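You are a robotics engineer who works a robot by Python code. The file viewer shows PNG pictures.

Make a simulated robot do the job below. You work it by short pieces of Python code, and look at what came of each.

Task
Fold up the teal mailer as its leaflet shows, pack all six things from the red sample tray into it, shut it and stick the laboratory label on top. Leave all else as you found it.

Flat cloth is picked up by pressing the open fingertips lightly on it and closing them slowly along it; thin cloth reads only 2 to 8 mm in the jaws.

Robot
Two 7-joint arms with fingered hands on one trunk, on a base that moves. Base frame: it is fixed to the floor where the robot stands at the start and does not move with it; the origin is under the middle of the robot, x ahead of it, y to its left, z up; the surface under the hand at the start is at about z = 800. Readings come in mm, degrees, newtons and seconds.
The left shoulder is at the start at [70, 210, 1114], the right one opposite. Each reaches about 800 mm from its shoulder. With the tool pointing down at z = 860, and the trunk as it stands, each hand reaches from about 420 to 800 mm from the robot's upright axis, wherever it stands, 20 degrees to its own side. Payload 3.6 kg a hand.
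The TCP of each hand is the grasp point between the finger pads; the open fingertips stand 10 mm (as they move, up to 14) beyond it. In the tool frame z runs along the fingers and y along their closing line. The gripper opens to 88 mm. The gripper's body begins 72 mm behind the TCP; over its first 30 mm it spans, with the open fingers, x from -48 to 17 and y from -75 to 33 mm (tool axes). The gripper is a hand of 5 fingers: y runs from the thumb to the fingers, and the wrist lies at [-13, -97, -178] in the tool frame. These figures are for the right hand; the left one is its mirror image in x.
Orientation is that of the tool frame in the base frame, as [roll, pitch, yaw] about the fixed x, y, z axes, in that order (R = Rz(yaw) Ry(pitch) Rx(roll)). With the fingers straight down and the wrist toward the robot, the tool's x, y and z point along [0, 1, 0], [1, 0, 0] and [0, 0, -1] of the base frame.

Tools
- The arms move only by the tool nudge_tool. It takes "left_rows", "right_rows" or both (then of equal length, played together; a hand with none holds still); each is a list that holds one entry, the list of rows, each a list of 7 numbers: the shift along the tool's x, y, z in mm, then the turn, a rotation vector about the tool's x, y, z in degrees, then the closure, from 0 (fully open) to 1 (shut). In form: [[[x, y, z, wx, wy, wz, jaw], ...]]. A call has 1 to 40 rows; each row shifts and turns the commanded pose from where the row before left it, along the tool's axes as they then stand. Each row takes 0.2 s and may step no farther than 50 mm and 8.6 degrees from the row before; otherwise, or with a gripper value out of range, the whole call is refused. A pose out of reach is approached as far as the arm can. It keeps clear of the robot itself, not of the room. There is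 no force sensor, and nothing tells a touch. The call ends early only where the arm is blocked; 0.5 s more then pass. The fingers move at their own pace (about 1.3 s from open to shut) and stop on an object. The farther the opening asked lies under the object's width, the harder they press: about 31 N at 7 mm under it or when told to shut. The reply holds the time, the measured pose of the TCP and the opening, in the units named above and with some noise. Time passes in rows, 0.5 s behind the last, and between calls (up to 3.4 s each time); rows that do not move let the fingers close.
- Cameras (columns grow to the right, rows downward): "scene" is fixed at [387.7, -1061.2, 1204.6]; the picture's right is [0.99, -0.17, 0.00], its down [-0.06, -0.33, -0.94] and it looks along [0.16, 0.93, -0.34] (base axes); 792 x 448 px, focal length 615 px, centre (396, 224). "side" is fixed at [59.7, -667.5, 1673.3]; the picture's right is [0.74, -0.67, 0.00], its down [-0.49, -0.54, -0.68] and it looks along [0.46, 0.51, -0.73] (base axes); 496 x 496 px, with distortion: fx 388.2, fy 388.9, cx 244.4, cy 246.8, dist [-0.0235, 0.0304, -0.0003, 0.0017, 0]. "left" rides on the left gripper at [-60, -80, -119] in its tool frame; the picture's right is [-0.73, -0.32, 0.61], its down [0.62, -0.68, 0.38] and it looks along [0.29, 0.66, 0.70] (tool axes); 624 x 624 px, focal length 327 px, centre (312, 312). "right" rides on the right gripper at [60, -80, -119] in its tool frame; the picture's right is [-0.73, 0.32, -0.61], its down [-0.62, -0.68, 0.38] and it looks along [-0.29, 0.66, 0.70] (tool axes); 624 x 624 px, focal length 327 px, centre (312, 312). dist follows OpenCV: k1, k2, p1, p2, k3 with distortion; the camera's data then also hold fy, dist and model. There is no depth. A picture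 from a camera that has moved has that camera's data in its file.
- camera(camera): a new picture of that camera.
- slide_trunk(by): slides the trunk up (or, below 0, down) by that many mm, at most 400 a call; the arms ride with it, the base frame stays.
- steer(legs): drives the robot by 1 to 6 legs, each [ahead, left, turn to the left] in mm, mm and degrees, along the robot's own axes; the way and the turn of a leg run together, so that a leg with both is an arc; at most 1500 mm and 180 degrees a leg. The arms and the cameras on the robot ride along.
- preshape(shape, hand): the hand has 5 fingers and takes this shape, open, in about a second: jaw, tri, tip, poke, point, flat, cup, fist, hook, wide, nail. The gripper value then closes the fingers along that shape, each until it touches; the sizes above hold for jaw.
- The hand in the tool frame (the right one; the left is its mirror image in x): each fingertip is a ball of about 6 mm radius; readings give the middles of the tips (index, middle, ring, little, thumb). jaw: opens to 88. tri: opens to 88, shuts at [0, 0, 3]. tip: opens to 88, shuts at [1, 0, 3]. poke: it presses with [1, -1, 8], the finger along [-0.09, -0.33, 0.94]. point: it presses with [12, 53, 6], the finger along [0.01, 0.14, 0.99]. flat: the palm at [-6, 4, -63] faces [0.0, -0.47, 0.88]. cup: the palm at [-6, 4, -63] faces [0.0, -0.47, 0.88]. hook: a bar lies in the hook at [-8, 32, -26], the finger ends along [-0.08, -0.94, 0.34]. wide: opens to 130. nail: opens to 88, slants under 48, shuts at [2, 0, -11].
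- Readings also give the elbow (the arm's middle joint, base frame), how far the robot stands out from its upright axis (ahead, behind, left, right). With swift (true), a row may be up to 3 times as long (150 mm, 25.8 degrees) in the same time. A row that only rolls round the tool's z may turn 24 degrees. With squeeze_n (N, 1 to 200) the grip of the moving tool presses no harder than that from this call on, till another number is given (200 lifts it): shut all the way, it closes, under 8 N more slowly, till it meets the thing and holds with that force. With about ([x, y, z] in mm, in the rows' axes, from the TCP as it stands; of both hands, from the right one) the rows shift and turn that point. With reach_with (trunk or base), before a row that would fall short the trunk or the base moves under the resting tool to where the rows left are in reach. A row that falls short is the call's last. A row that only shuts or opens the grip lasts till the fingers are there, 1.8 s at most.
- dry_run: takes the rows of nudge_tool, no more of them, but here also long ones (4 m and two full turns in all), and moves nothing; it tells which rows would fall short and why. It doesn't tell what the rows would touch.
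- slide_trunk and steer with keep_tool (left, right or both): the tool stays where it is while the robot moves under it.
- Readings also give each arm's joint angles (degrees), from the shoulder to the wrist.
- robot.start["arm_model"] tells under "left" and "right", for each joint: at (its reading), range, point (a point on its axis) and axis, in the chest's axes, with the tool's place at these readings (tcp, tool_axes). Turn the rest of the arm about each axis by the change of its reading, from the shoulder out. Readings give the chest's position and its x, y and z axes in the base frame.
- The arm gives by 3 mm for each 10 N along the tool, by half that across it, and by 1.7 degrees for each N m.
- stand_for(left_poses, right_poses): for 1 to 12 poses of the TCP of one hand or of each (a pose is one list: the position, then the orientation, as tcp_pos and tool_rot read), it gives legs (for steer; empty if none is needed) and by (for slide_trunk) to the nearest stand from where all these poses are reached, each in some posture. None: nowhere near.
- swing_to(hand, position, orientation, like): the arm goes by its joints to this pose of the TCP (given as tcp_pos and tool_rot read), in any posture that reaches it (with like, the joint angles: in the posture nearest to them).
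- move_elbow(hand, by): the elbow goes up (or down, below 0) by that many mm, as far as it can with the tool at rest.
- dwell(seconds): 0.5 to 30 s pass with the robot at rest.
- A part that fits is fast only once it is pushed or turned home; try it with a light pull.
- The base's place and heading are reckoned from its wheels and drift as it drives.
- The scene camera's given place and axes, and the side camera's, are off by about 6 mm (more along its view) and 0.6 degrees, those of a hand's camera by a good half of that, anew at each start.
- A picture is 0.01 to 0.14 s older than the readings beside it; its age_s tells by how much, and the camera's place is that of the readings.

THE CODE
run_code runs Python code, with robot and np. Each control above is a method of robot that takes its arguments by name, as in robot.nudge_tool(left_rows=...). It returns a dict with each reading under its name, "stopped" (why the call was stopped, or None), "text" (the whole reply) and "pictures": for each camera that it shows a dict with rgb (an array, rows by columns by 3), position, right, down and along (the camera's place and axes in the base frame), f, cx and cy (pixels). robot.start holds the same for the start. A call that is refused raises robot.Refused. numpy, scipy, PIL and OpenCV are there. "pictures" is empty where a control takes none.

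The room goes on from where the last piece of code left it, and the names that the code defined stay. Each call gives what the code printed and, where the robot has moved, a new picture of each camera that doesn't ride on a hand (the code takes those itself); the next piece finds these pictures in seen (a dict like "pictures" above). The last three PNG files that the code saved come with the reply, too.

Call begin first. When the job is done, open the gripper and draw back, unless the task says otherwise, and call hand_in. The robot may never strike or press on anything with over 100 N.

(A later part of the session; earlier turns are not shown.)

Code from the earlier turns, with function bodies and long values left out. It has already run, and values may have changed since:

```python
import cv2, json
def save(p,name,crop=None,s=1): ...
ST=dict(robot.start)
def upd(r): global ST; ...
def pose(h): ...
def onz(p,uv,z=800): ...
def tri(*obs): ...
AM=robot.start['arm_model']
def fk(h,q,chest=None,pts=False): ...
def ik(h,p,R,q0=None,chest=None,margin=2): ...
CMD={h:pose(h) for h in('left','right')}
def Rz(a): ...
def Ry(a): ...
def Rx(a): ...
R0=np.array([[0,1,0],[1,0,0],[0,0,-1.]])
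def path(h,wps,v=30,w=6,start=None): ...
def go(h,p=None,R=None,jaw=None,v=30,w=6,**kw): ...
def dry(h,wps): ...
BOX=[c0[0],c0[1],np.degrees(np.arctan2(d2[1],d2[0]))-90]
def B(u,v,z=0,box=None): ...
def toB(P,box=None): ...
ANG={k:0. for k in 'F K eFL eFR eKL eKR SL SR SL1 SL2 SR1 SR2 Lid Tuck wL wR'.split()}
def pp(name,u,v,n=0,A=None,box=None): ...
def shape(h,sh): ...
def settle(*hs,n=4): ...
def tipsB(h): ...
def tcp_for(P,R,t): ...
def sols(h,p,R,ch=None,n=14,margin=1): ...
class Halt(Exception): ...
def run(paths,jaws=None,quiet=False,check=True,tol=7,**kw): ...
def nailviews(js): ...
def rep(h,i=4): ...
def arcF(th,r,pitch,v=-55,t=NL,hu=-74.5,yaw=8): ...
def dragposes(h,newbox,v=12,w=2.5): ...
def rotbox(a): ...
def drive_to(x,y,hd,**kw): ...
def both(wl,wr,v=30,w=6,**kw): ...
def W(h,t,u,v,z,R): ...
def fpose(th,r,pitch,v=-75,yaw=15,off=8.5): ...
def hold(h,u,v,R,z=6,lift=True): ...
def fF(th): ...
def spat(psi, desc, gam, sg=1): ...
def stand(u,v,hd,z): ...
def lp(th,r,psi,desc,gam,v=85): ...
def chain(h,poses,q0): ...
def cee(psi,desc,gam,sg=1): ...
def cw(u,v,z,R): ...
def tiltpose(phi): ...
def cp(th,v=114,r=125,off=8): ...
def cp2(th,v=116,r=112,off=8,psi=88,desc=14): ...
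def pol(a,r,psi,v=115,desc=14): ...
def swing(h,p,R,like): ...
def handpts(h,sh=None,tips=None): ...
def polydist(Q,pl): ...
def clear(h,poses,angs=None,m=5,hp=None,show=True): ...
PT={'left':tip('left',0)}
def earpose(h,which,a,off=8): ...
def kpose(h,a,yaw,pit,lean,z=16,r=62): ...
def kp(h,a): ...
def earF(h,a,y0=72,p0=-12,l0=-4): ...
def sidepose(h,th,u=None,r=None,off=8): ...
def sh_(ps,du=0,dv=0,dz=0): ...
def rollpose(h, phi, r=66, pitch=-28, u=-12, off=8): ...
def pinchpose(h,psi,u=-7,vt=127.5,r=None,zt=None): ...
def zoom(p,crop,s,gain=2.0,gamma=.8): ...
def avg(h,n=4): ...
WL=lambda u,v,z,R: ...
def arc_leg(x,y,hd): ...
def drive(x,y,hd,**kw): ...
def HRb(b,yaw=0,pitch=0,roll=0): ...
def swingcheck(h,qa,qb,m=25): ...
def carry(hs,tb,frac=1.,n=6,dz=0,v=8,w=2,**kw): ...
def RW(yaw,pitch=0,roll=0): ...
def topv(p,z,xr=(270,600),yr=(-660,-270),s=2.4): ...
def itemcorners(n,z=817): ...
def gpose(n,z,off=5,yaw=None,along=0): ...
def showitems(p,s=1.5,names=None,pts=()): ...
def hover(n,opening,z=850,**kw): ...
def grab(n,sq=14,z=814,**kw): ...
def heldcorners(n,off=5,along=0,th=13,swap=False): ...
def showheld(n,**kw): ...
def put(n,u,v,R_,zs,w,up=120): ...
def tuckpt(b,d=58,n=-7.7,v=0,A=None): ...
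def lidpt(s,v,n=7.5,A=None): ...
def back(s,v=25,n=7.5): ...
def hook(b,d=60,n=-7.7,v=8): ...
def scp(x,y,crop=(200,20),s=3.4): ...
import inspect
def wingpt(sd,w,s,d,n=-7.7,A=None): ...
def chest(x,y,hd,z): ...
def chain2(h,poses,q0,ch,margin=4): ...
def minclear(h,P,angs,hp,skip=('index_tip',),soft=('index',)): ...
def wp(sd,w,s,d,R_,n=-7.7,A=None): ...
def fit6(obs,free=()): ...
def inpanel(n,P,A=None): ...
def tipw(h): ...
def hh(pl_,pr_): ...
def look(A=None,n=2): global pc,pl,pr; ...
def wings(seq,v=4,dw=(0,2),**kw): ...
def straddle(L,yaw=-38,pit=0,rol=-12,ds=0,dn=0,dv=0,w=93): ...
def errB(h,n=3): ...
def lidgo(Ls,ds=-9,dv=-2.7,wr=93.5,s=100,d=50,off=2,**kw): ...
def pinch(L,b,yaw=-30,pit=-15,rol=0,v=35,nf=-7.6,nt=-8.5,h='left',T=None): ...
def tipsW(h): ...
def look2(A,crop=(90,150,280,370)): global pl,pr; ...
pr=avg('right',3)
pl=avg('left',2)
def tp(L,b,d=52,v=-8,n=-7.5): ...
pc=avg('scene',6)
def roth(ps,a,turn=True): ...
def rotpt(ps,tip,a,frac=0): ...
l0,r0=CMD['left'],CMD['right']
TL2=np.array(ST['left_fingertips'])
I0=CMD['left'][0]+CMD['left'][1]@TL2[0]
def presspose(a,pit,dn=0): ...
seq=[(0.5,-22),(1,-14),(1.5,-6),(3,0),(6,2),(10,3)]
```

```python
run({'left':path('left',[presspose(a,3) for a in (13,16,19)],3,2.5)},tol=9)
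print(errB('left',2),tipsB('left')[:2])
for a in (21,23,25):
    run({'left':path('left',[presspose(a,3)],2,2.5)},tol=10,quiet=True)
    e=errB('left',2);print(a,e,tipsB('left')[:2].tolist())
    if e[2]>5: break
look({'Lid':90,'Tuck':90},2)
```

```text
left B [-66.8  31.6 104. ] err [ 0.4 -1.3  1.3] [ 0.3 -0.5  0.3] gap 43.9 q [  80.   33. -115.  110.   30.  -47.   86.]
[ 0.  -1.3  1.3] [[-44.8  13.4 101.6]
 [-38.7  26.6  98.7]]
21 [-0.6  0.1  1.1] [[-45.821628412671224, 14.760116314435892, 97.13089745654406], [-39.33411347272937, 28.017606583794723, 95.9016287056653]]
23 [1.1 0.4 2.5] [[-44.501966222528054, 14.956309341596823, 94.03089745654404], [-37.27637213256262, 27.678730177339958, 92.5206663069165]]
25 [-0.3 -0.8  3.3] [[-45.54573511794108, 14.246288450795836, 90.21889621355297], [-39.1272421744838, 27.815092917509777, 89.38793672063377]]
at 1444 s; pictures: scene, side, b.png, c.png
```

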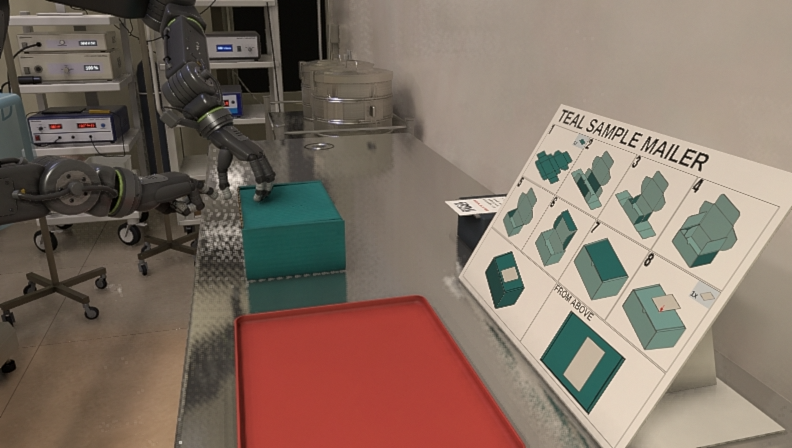

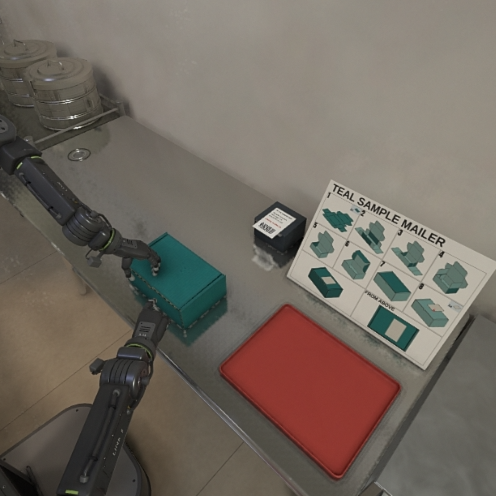

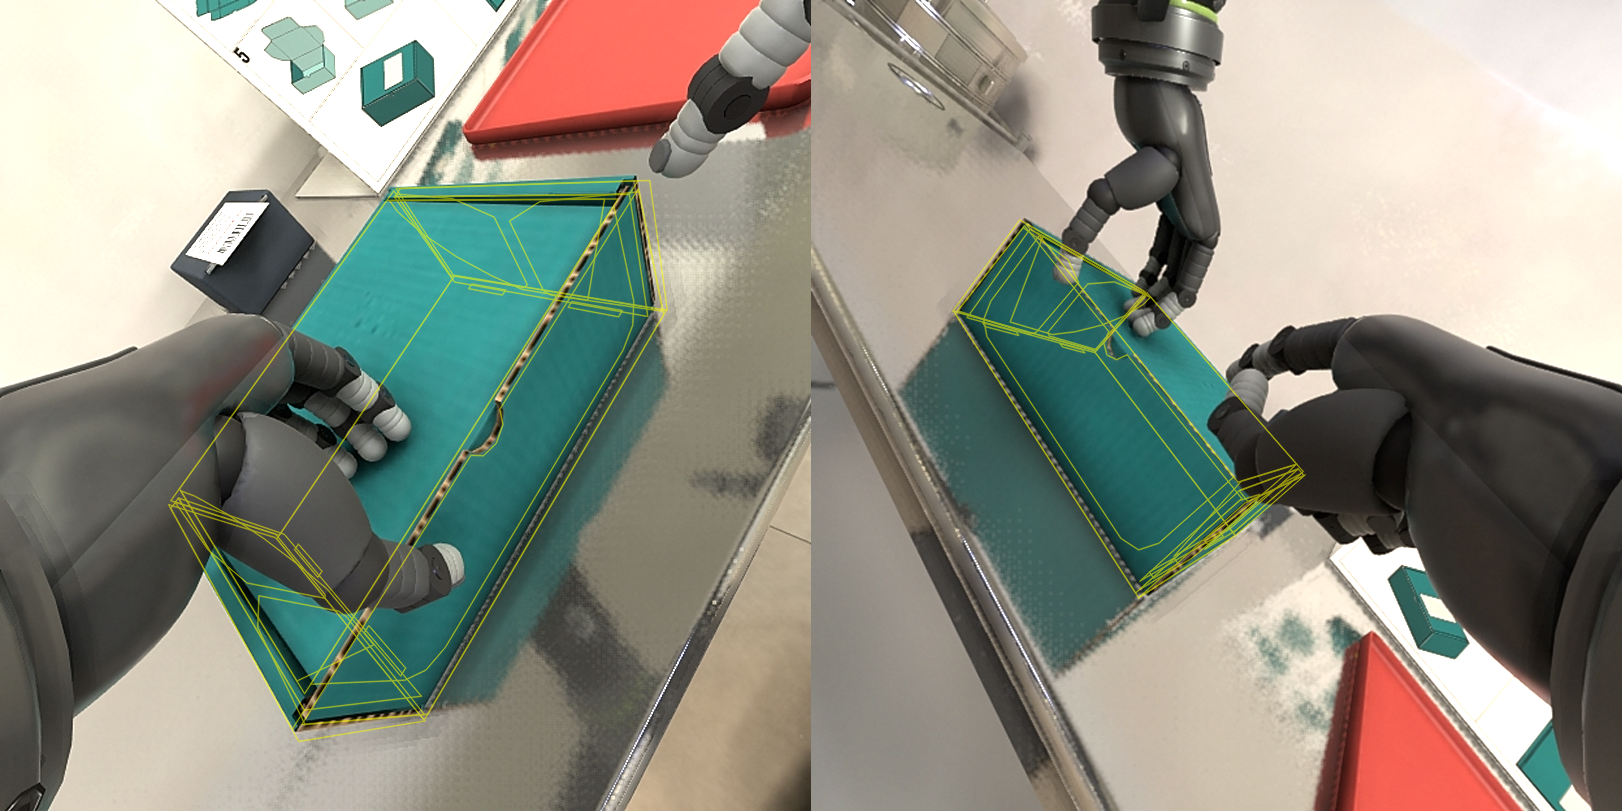

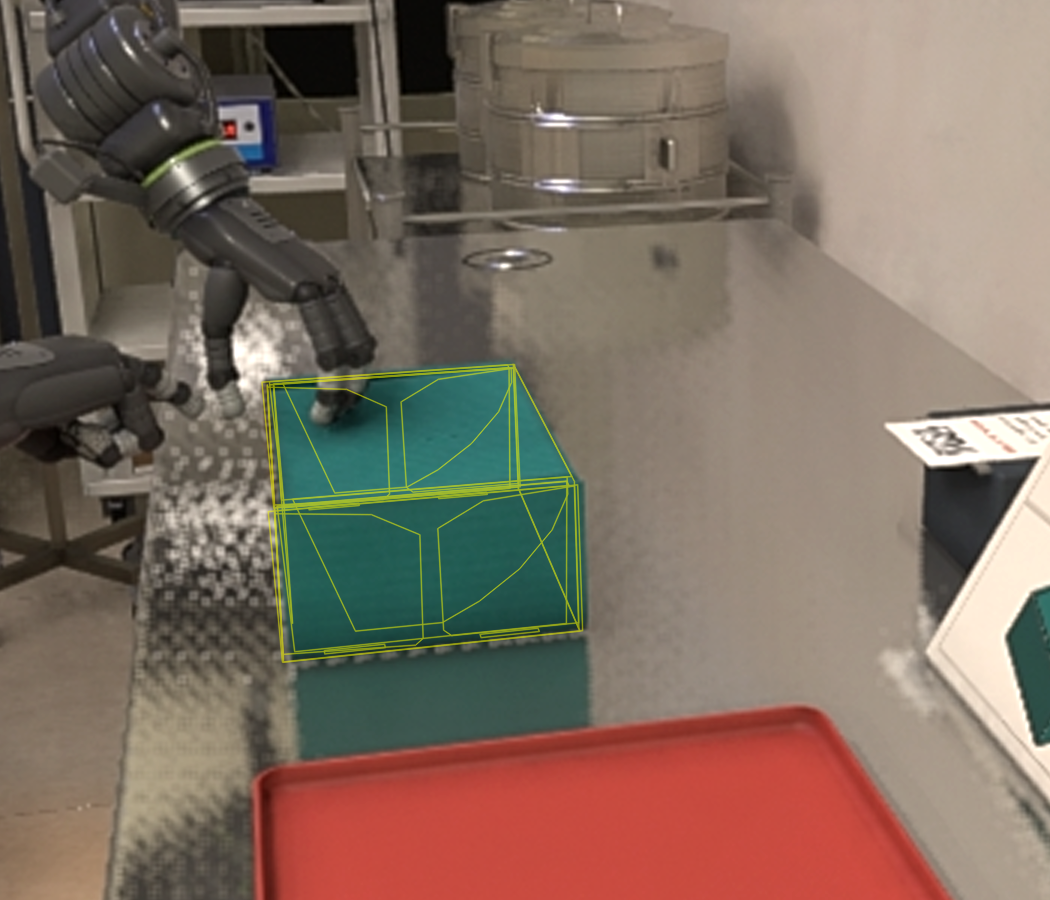

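```python
upd(robot.dwell(seconds=8))
go('left',CMD['left'][0]+[0,0,14],v=1.5,quiet=True)
go('left',CMD['left'][0]+[0,0,30],v=5)
upd(robot.dwell(seconds=3))
ANG.update(Lid=90,Tuck=90)
look(None,3)
save(zoom(pc,(225,160,365,290),7,gain=1.5),'c.png')
```

```text
left B [-68.6  32.5 135. ] err [-0.6 -0.6  1.1] [ 0.2 -0.5  0.3] gap 44.3 q [  84.   34. -114.  113.   34.  -50.   84.]
at 1458 s; pictures: scene, side, b.png, c.png
```

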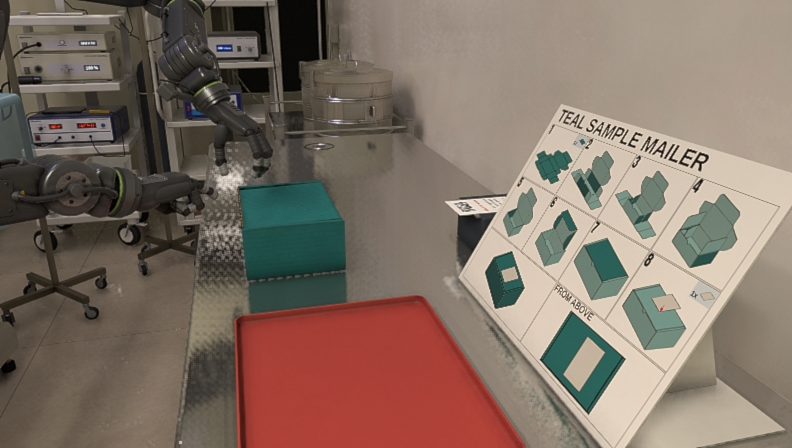

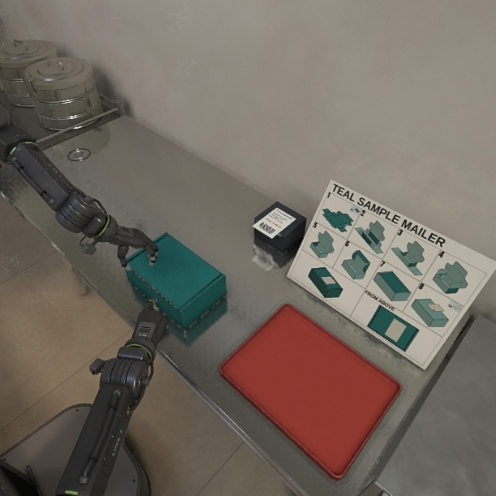

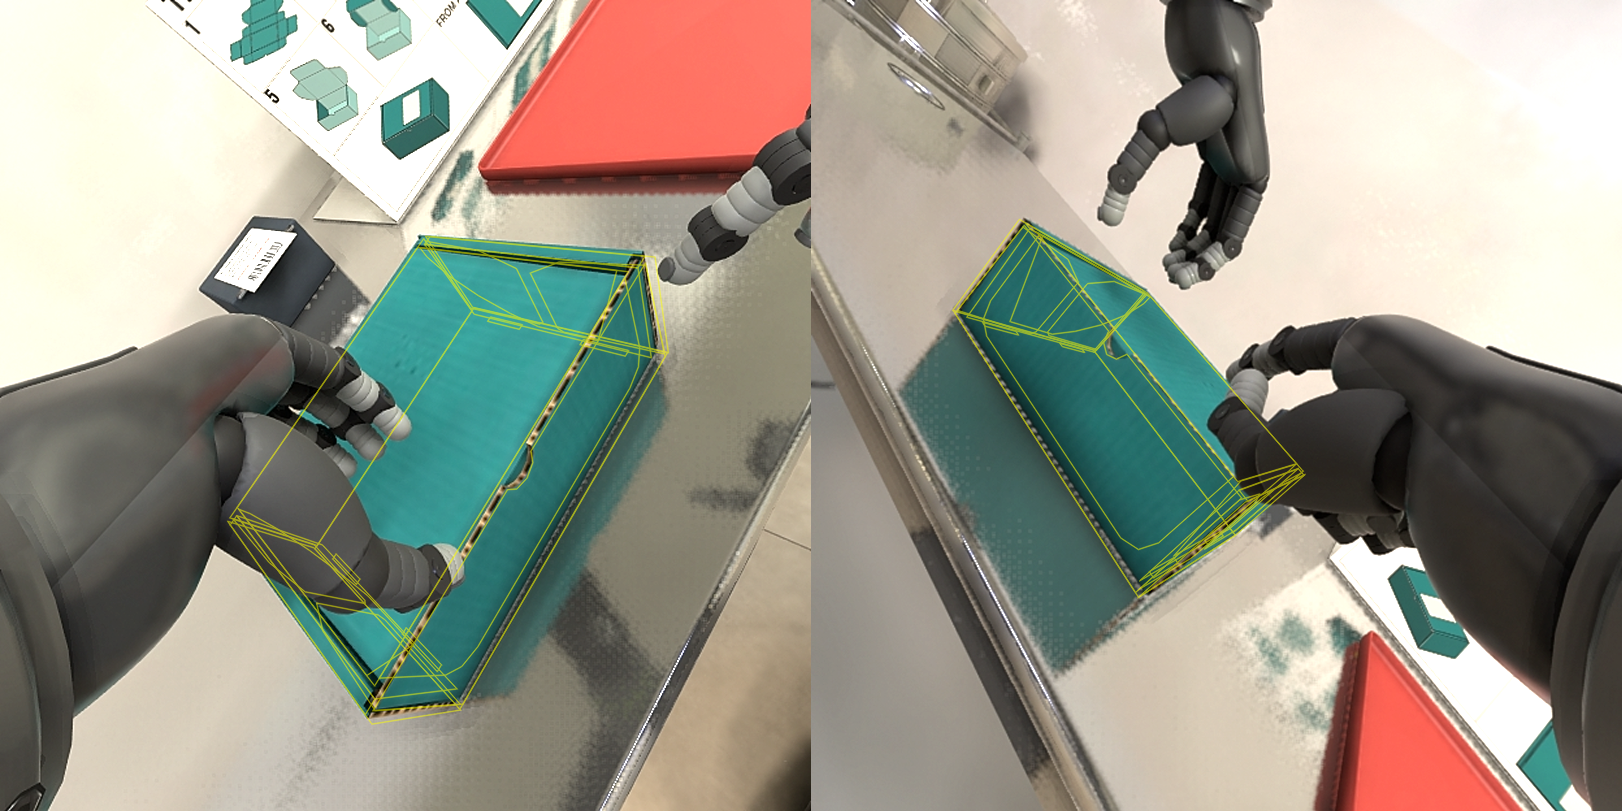

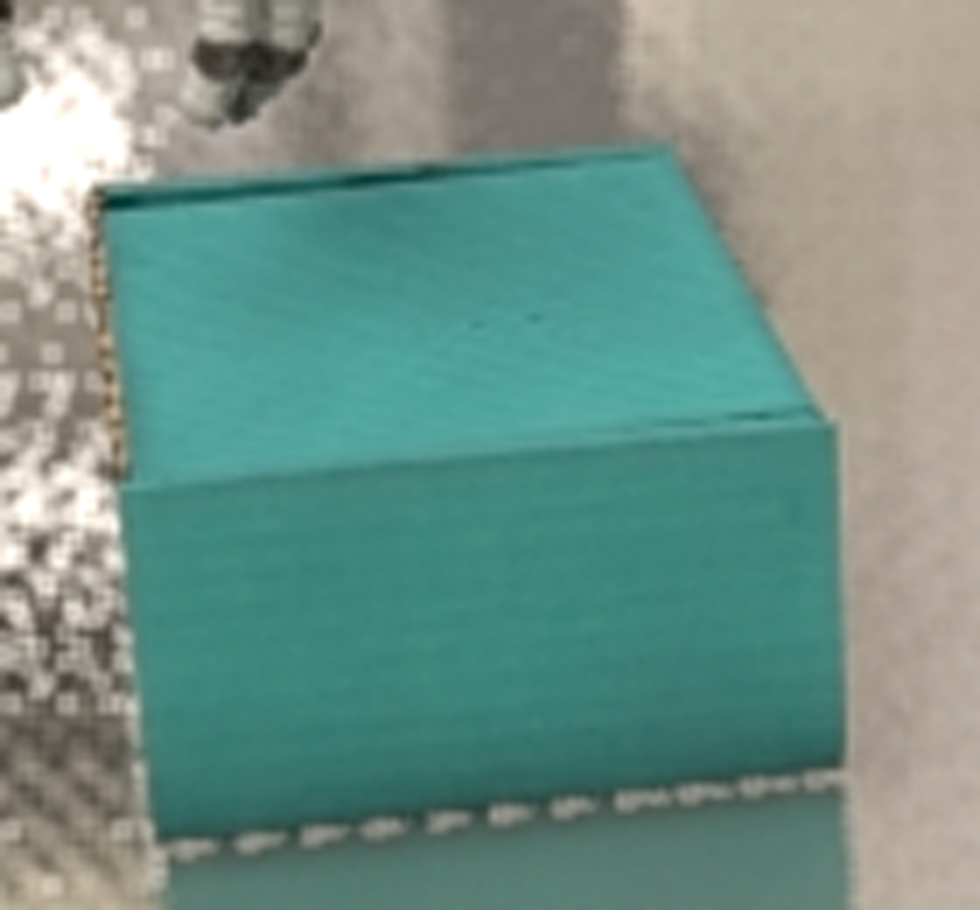

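```python
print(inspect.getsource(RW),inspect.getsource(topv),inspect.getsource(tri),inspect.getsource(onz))
go('left',jaw=0,p=CMD['left'][0]+[0,30,40],v=20)
wr=[(CMD['right'][0]+[0,-30,70],None),(np.array([400,-260,1000.]),RW(25,-20))]
print(dry('right',wr)['text'][:50]);run({'right':path('right',wr,25,6)})
wl=[(np.array([400,90,1000.]),RW(-25,-20))]
print(dry('left',wl)['text'][:50]);run({'left':path('left',wl,25,6)})
drive(-40,-85,0)
for h in CMD: print(pose(h)[0],ST[h+'_joint angles'])
pl=avg('left',4);pr=avg('right',4)
save(pl,'a.png',s=1.6);save(pr,'b.png',s=1.6)
```

```text
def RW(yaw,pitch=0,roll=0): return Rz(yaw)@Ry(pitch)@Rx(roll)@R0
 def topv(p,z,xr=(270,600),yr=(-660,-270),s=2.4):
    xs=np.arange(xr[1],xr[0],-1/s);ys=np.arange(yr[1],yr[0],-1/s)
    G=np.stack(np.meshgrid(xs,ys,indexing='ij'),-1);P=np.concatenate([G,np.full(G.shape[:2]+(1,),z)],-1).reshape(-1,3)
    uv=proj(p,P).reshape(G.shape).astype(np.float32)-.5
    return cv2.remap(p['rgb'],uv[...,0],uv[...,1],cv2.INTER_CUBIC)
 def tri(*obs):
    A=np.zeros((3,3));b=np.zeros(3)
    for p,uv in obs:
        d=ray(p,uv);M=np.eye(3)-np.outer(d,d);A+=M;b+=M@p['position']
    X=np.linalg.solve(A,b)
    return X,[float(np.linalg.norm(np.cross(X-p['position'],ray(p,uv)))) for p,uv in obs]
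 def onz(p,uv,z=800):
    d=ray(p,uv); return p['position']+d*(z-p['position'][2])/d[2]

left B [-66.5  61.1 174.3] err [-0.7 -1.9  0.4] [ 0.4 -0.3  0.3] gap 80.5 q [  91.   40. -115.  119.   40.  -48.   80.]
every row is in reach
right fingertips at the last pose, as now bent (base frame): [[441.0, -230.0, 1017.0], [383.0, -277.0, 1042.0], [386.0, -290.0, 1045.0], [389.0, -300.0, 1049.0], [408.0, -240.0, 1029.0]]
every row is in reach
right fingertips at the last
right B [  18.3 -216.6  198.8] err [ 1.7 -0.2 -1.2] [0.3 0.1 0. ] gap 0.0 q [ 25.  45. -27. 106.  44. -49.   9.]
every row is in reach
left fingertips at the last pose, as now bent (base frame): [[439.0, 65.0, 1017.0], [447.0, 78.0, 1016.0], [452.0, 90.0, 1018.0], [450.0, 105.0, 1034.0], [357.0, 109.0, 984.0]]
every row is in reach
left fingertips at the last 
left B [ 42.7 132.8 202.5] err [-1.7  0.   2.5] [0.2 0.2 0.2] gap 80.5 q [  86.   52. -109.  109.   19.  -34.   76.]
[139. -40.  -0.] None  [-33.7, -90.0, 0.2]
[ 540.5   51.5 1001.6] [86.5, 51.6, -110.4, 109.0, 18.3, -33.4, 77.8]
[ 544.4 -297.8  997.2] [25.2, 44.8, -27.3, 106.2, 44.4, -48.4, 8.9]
at 1467 s; pictures: scene, side, a.png, b.png
```

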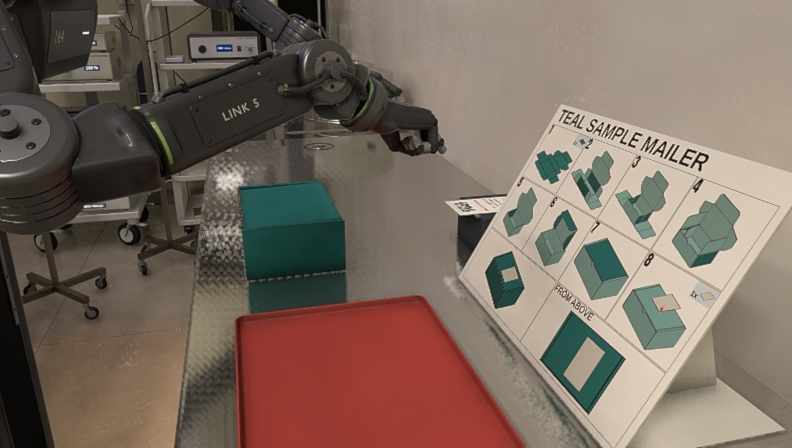

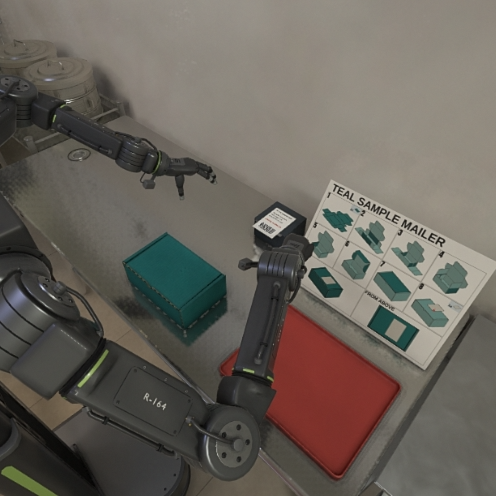

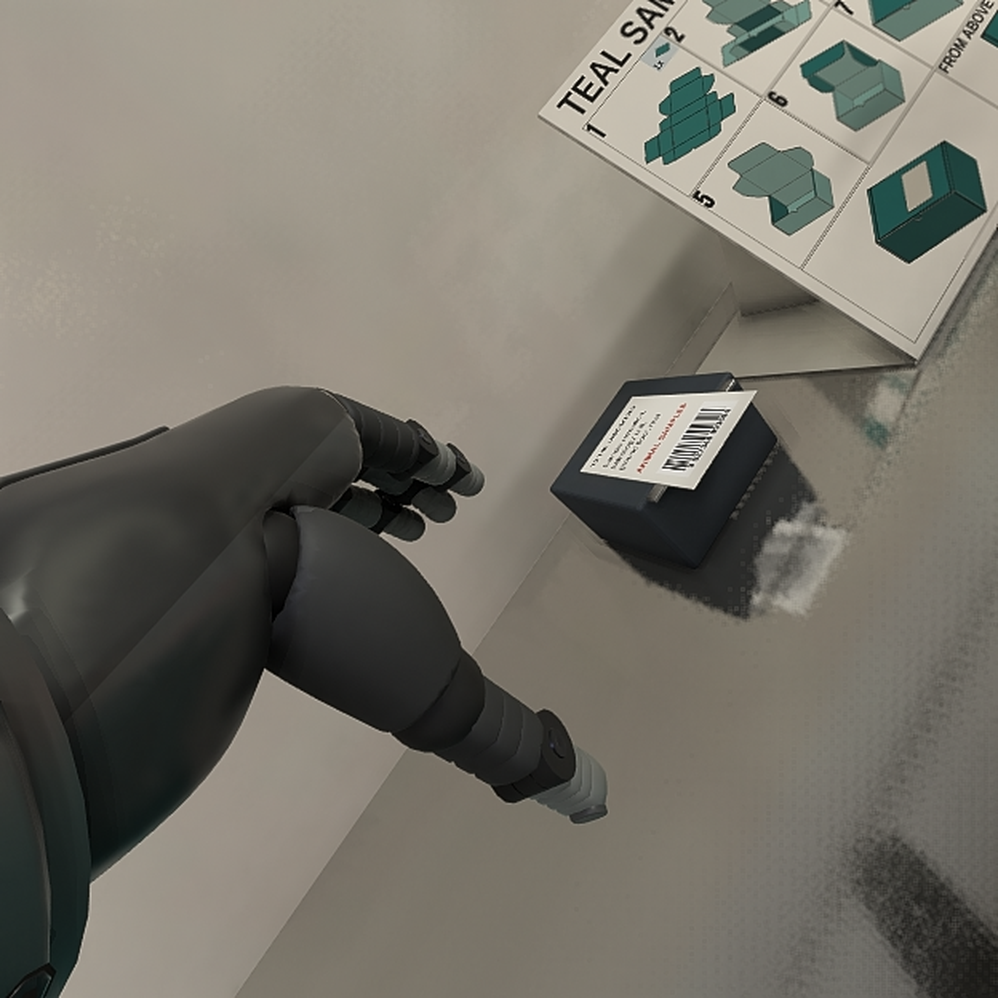

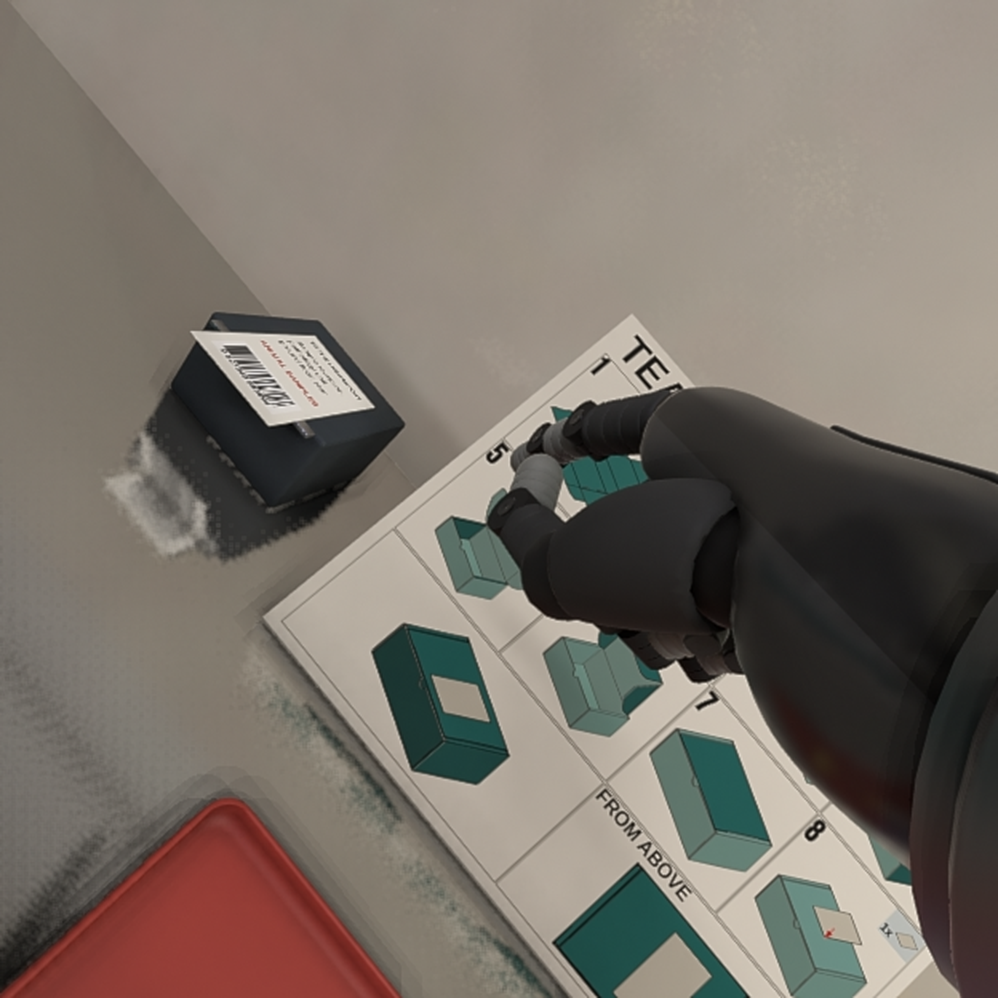

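```python
S_=1.6
def T2(a,b): 
    X,r=tri((pl,np.array(a)/S_),(pr,np.array(b)/S_));print(X.round(1),np.round(r,1));return X
NL=T2((693,489),(190,331));NR=T2((757,390),(269,425));FL=T2((581,472),(312,335));FR=T2((632,396),(375,407))
bl=T2((654,498),(218,324));br=T2((733,381),(306,434))
print([round(float(np.linalg.norm(a-b)),1) for a,b in ((NL,NR),(FL,FR),(NL,FL),(NR,FR))])
pc=avg('scene',6)
save(np.hstack([zoom(pl,(330,215,500,385),4,gain=1.6),zoom(pr,(95,175,265,345),4,gain=1.6)]),'a.png')
save(zoom(pc,(430,180,530,270),9,gain=1.3),'b.png')
save(zoom(pc,(470,230,730,430),4.5,gain=1.1),'c.png')
```

```text
[643.5 -60.1 876.1] [0.1 0.1]
[ 650.2 -135.6  876.4] [0. 0.]
[754.  -50.1 876.4] [0.2 0.2]
[ 763.  -126.4  876.7] [0.1 0.1]
[670.5 -48.6 873.9] [0.5 0.5]
[ 675.3 -144.   874.9] [0.1 0.1]
[75.9, 76.8, 110.9, 113.2]
at 1469 s; pictures: a.png, b.png, c.png
```

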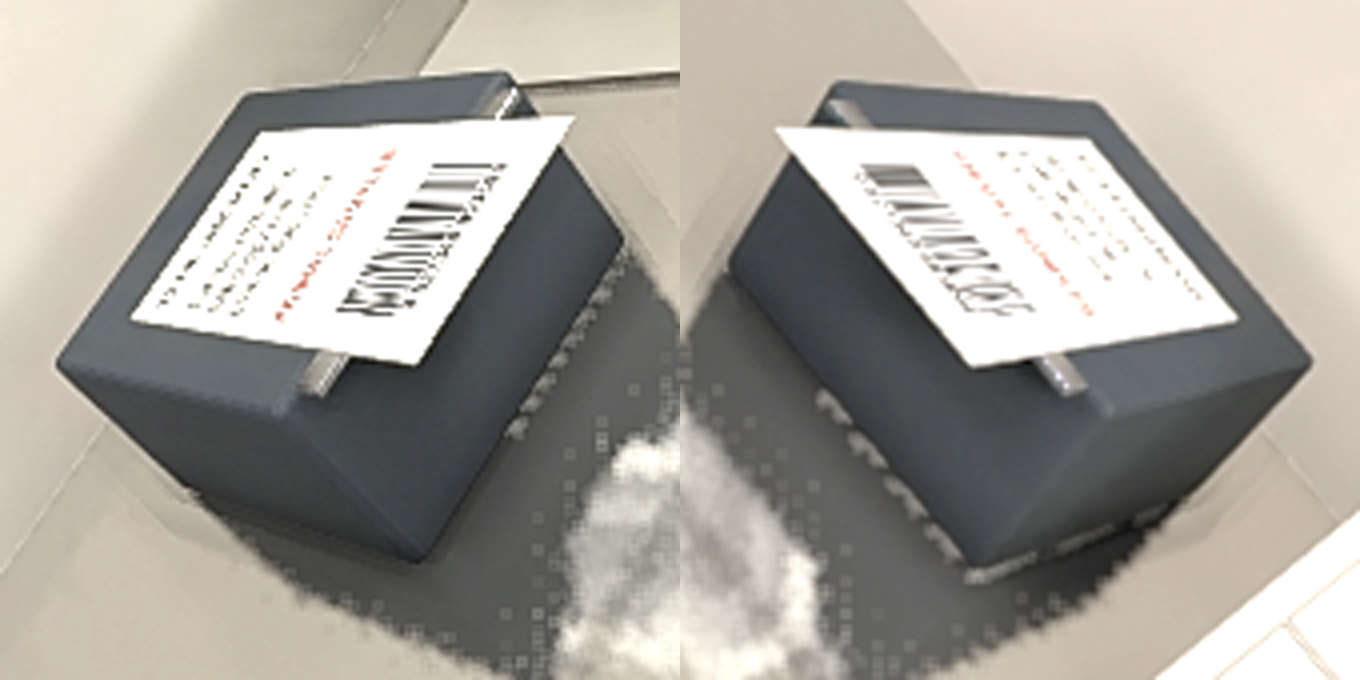

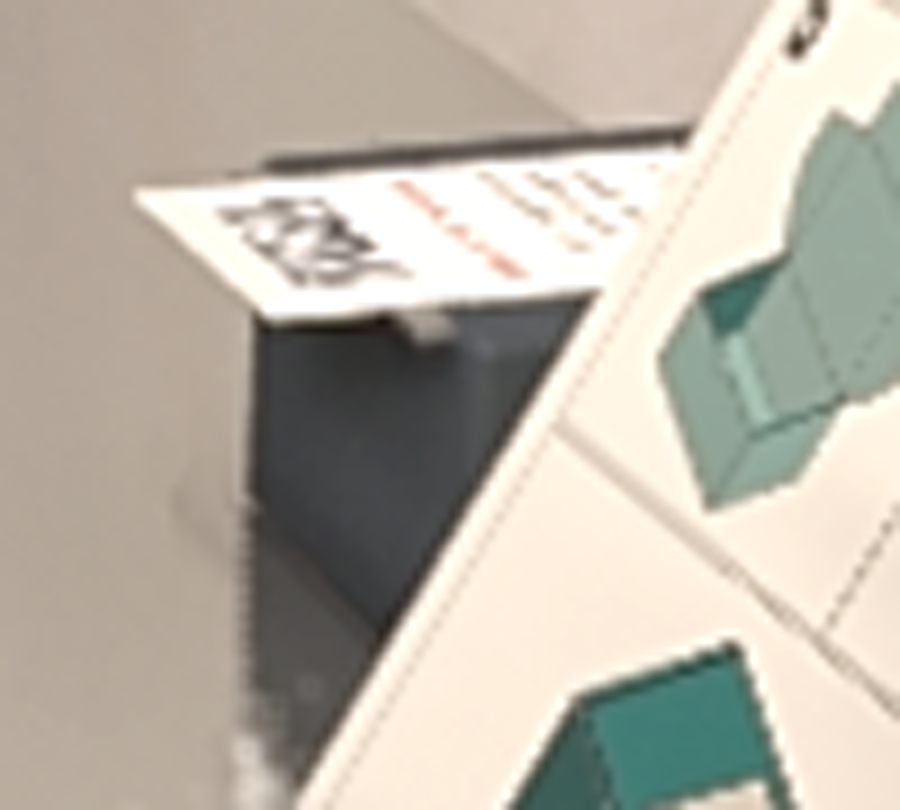

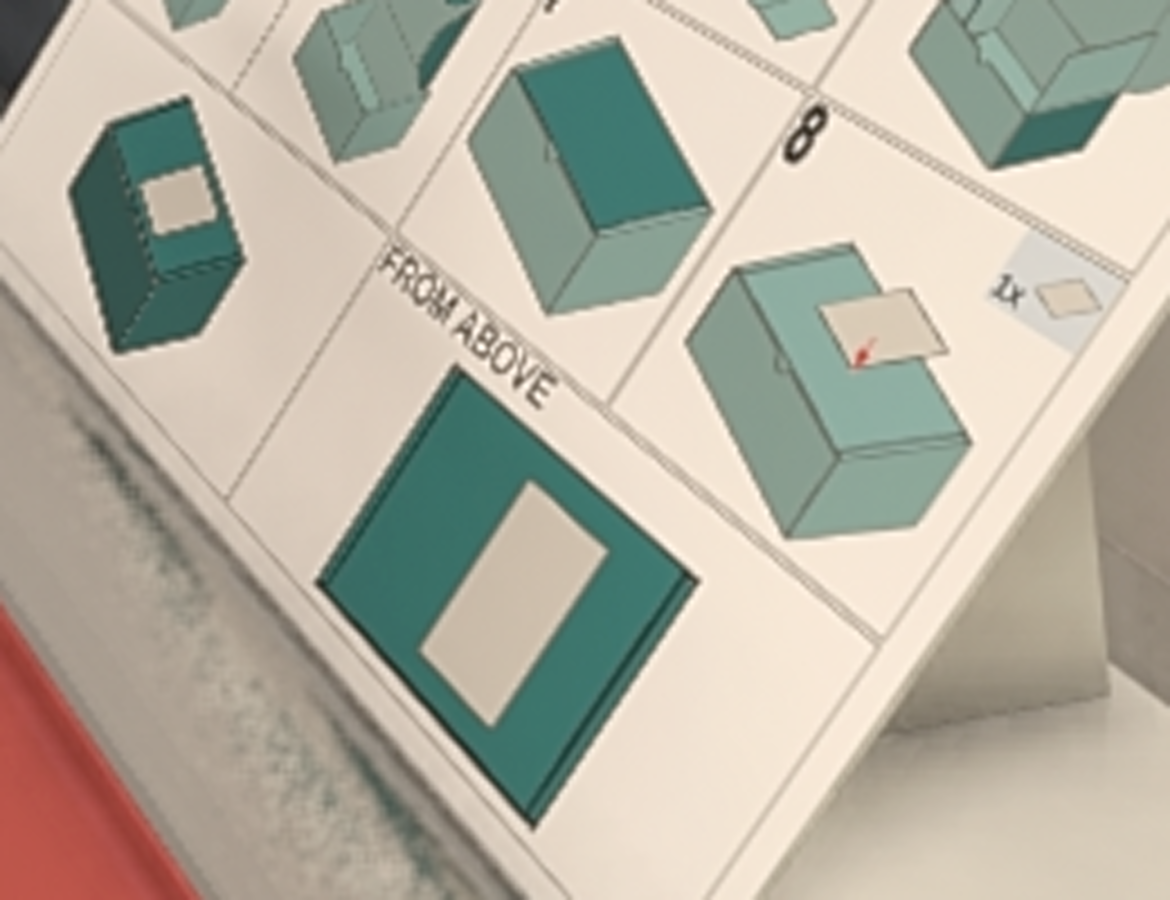

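```python
Hm=cv2.getPerspectiveTransform(np.float32([(458,365),(698,579),(533,828),(317,582)]),np.float32([(78.5,120),(78.5,-120),(-78.5,-120),(-78.5,120)]))
Lb=cv2.perspectiveTransform(np.float32([[(529,480),(608,552),(494,729),(420,651)]]),Hm)[0];print(Lb.round(1),Lb.mean(0))
RU0=np.array([[0,-1,0],[0,0,-1],[1,0,0]],float).T
def RU(yaw,tilt=0,roll=0): return Rz(yaw)@Ry(tilt)@Rx(roll)@RU0
LN=(NL+NR)/2;LD=(FL+FR)/2-LN;LH=np.degrees(np.arctan2(LD[1],LD[0]));LD/=np.linalg.norm(LD);print(LN,LH)
def sols2(h,p,R,ch=None,n=24,margin=3):
    rg=np.array(AM[h]['range']);rs=np.random.RandomState(0);out=[]
    for i in range(n):
        q0=np.array([rs.uniform(0,110),rs.uniform(0,80),rs.uniform(-130,0),rs.uniform(50,130),rs.uniform(-160,160),rs.uniform(-70,70),rs.uniform(-170,170)])
        q,e=ik(h,p,R,q0,ch,margin)
        if e<.5: out.append((round(float(np.minimum(q-rg[:,0],rg[:,1]-q).min())),q.round(0),toB(fk(h,q,ch,True)[2][3]).round(0)))
    return sorted(out,key=lambda o:-o[0])
for h in ('right','left'):
    print(h,'pick');[print('  ',s) for s in sols2(h,LN+LD*9,RU(LH))[:5]]
    print(h,'place');[print('  ',s) for s in sols2(h,B(-42,-20,120),RU(BOX[2],18),chest(-260,-80,0,1272))[:5]]
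```

```text
[[ 56.3  19.2]
 [ 56.7 -59. ]
 [-58.  -60.5]
 [-59.5  17.3]] [ -1.1 -20.8]
[646.9 -97.8 876.2] 4.904276426953169
right pick
   (26, array([ 57.,   3., -91.,  48.,   6., -41., -96.]), array([ -94., -234.,  301.]))
   (26, array([  53.,    3.,  -82.,   48.,    1.,  -42., -102.]), array([-103., -232.,  286.]))
   (26, array([ 59.,   3., -97.,  48.,   8., -41., -92.]), array([ -89., -233.,  309.]))
   (26, array([  62.,    3., -103.,   48.,   11.,  -41.,  -88.]), array([ -83., -232.,  318.]))
   (26, array([  61.,    3., -101.,   48.,   10.,  -41.,  -89.]), array([ -85., -232.,  315.]))
right place
   (25, array([  83.,    8., -120.,   85.,   44.,  -56.,  -81.]), array([-271., -239.,  422.]))
   (22, array([  80.,    9., -116.,   85.,   41.,  -59.,  -85.]), array([-275., -247.,  406.]))
   (21, array([  79.,   10., -114.,   85.,   41.,  -60.,  -86.]), array([-276., -249.,  401.]))
   (19, array([  76.,   11., -111.,   85.,   39.,  -62.,  -88.]), array([-280., -253.,  391.]))
   (19, array([  76.,   11., -111.,   85., -141.,   62.,   92.]), array([-280., -254.,  390.]))
left pick
   (14, array([ 55.,  -9., -84.,  32.,   1., -46., -93.]), array([-81.,  98., 299.]))
   (14, array([ 57.,  -9., -92.,  32.,   7., -45., -90.]), array([-76.,  98., 306.]))
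   (14, array([  60.,   -9., -101.,   32.,   13.,  -45.,  -86.]), array([-72.,  96., 314.]))
   (14, array([  60.,   -9., -101.,   32.,   13.,  -45.,  -86.]), array([-72.,  97., 314.]))
   (13, array([ 52., -10., -76.,  32.,  -5., -45., -97.]), array([-86.,  97., 292.]))
left place
   (22, array([  86.,    5., -125.,   84.,   48.,  -58.,  -72.]), array([-233.,  200.,  437.]))
   (18, array([  81.,    9., -117.,   84.,   43.,  -63.,  -77.]), array([-237.,  216.,  411.]))
   (16, array([  79.,    9., -114.,   84.,   42.,  -65.,  -79.]), array([-239.,  220.,  402.]))
   (15, array([  77.,   10., -112.,   84., -140.,   66.,   99.]), array([-241.,  224.,  393.]))
   (14, array([  75.,   11., -109.,   84.,   39.,  -67.,  -82.]), array([-243.,  227.,  386.]))
at 1469 s; pictures: none, as the robot has not moved
```

```python
shape('right','jaw')
go('left',np.array([560,110,990.]),RW(-35,-20),v=25)
p=np.array([555,-170,1020.]);R_=RU(LH)
q,e=ik('right',p,R_,[57,10,-91,70,6,-41,-96]);print(q,e)
q0=np.array(ST['right_joint angles'])
ps=[fk('right',q0+(q-q0)*s)[:2] for s in np.linspace(0,1,15)]
nm,P,r=handpts('right');Wd=np.concatenate([p_+P@R2.T for p_,R2 in ps]);print(Wd.min(0),Wd.max(0))
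print(min(hh(pose('left'),p_) for p_ in ps))
print(np.array([p_ for p_,_ in ps]).round(0)[::2])
```

```text
left B [206.3 140.6 188.6] err [ 0.8  0.7 -1.4] [-0.1  0.2  0.4] gap 80.5 q [  95.   54. -124.   97.   28.   -7.   65.]
[ 64.9  34.2 -88.5 108.7  13.6 -71.4 -97.6] 0.0017942639131222386
[ 376.5 -373.   958.5] [ 593.6 -126.5 1133.9]
(207, 'index_tip', 'little')
[[ 541. -296. 1000.]
 [ 541. -271.  989.]
 [ 542. -250.  985.]
 [ 545. -232.  985.]
 [ 549. -215.  991.]
 [ 552. -199. 1000.]
 [ 554. -184. 1010.]
 [ 555. -170. 1020.]]
at 1474 s; pictures: scene, side
```

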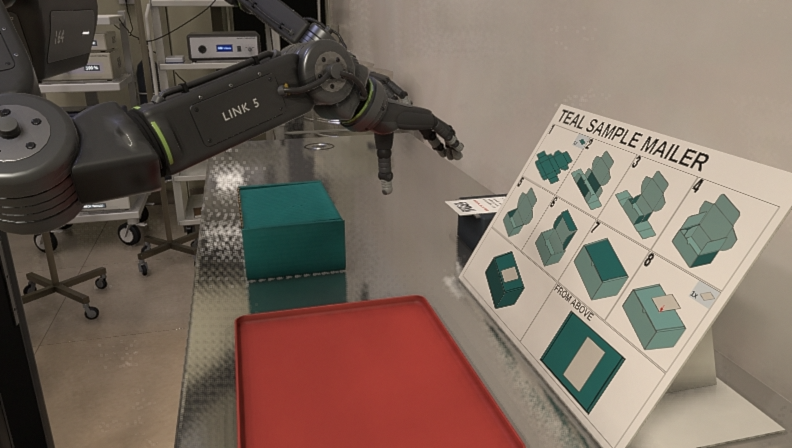

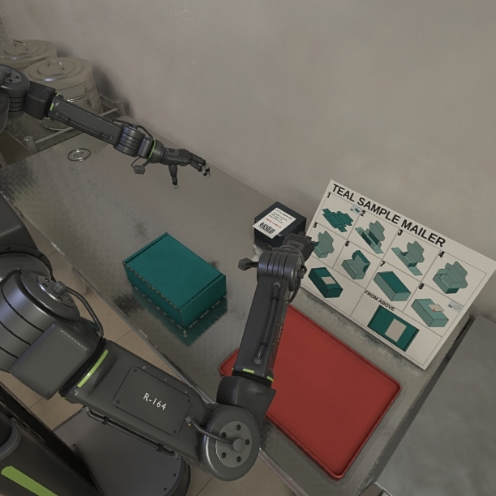

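```python
swing('right',np.array([565,-165,1005.]),RU(LH),[62,28,-90,100,12,-65,-97])
go('right',jaw=.6,squeeze_n=12);upd(robot.dwell(seconds=1))
Ru=RU(LH);Lv=np.array([-LD[1],LD[0],0])
G0=LN+Lv*(-4)
wr=[(G0-LD*40+[0,0,50],Ru),(G0-LD*32,Ru)]
clear('right',path('right',wr,10),m=25)
run({'right':path('right',wr,15,6)})
settle('left')
upd(robot.dwell(seconds=.5));print(pose('right')[0],ST['right_fingertips'])
pl=avg('left',4);pr=avg('right',4);pc=avg('scene',4)
save(pl,'a.png',s=1.6);save(pr,'b.png',s=1.6);save(zoom(pc,(360,150,520,270),6,gain=1.3),'c.png')
```

```text
[ 64.   32.2 -89.1 104.6  12.4 -69.1 -97.3] 0.00024029564217278407 [ 154.5 -263.7  176.1] [ 188.7 -134.6  205. ]
None [63.4, 32.4, -88.4, 105.4, 12.1, -70.0, -97.6] [ 189.2 -134.5  205.2]
right B [ 189.2 -134.4  205.2] err [0.  0.1 0. ] [ 0.  -0.   0.1] gap 35.1 q [ 63.  32. -88. 105.  12. -70. -98.]
right 17 poses; flange/K:24.8@16, flange/Lid:24.8@16
right B [242.9 -79.3  76.3] err [-0.6 -1.   0.2] [-0.1  0.1 -0.1] gap 35.8 q [ 55.  11. -92.  66.   2. -51. -92.]
[ 614.6 -105.7  876.3] [[5.1, 24.1, 3.6], [-8.4, 24.5, 3.5], [-22.9, 24.5, 0.7], [-35.9, 25.9, -9.7], [-0.1, -23.4, 1.7]]
at 1488 s; pictures: scene, side, a.png, b.png, c.png
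```

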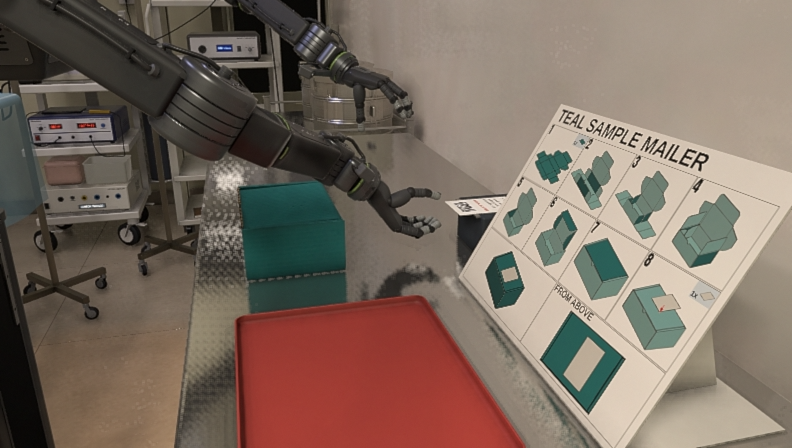

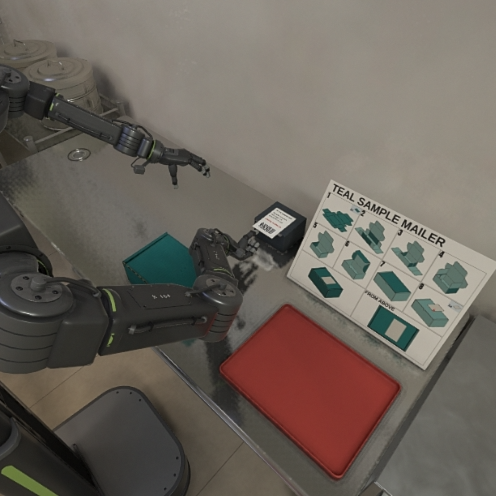

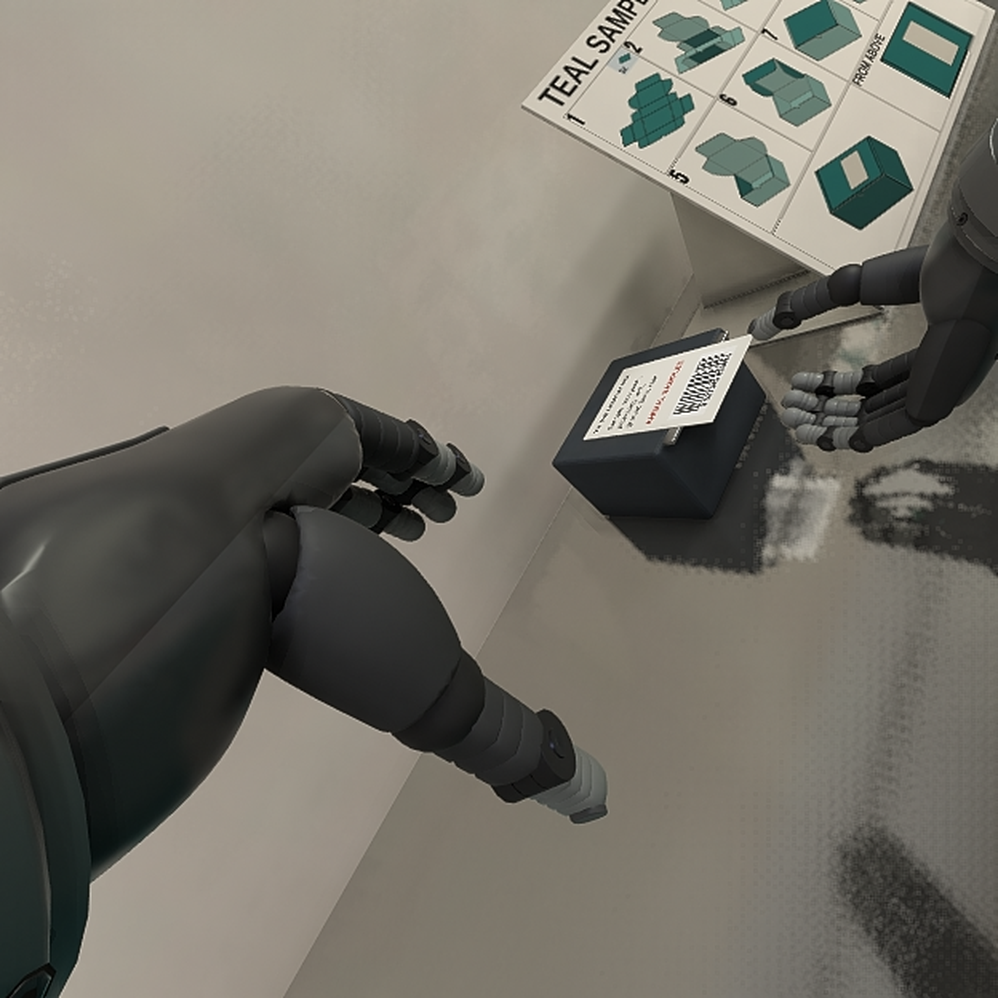

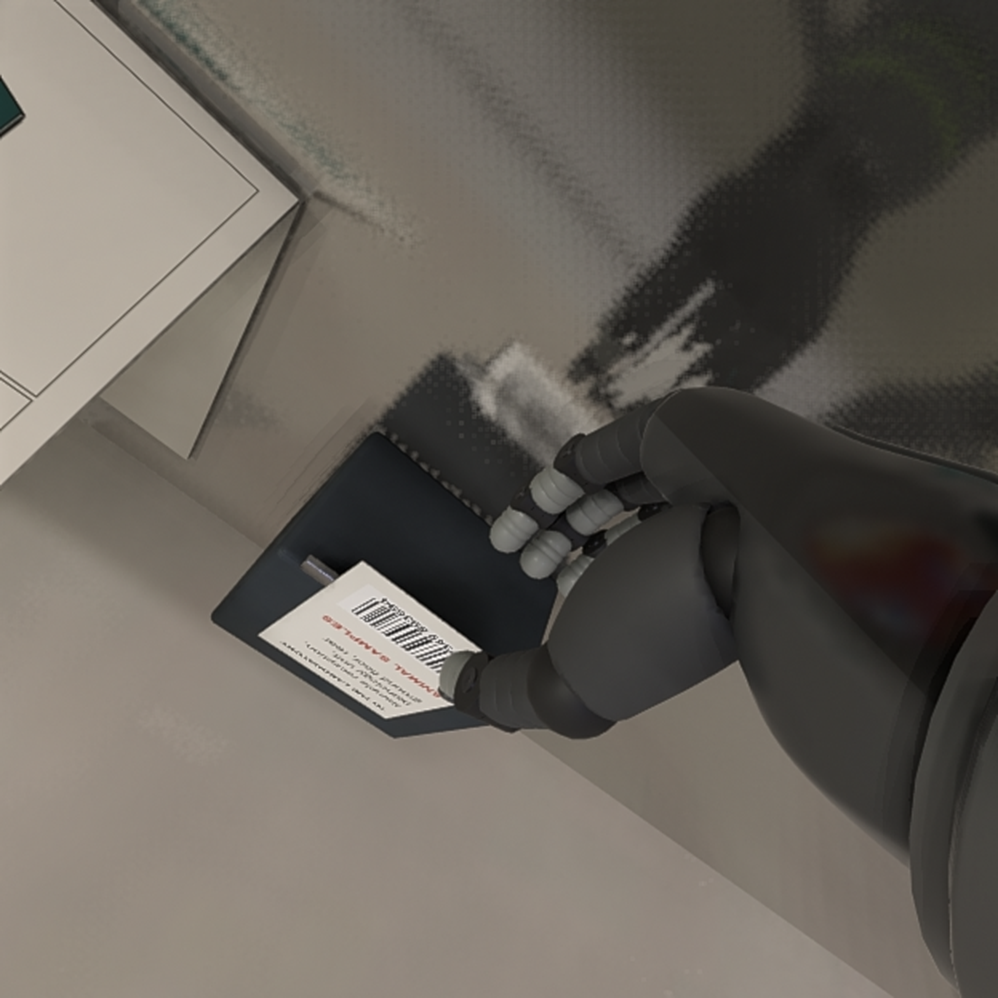

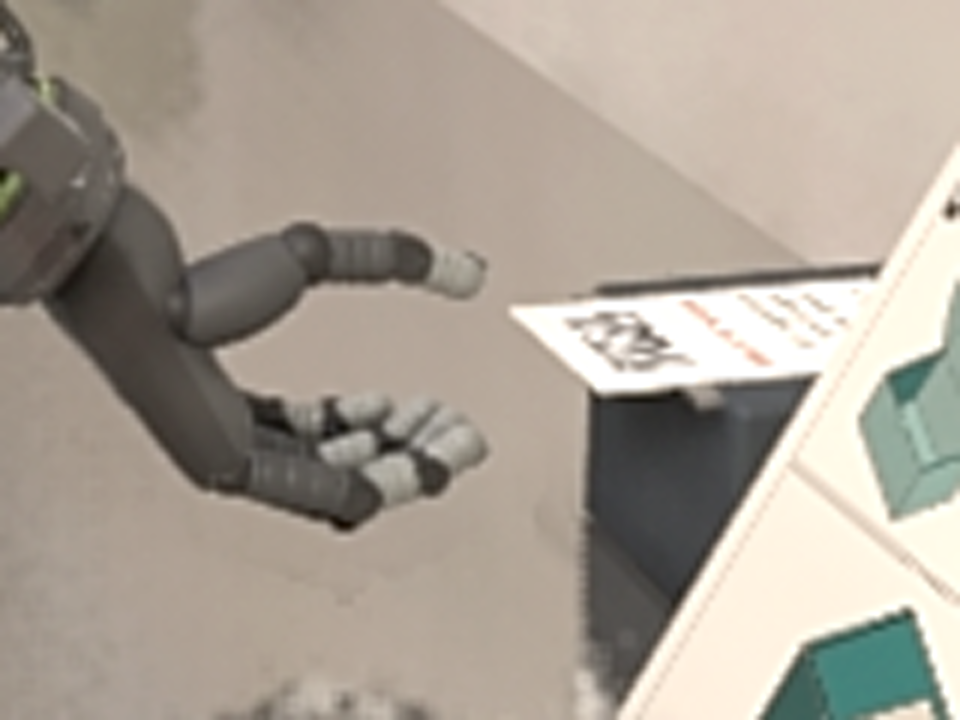

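```python
a_=T2((752,334),(363,561));b_=T2((621,372),(259,635));c_=T2((584,440),(386,717))
print(NR,FR,FL)
print(onz(pr,np.array((363,561))/1.6,876.3),onz(pr,np.array((259,635))/1.6,876.3))
```

```text
[ 652.3 -135.2  873.6] [1.6 1.6]
[ 768.5 -125.4  873.2] [0.9 0.9]
[758.  -50.6 874.1] [0.8 0.8]
[ 650.2 -135.6  876.4] [ 763.  -126.4  876.7] [754.  -50.1 876.4]
[ 644.2 -136.9  876.3] [ 755.5 -127.5  876.3]
at 1488 s; pictures: none, as the robot has not moved
```

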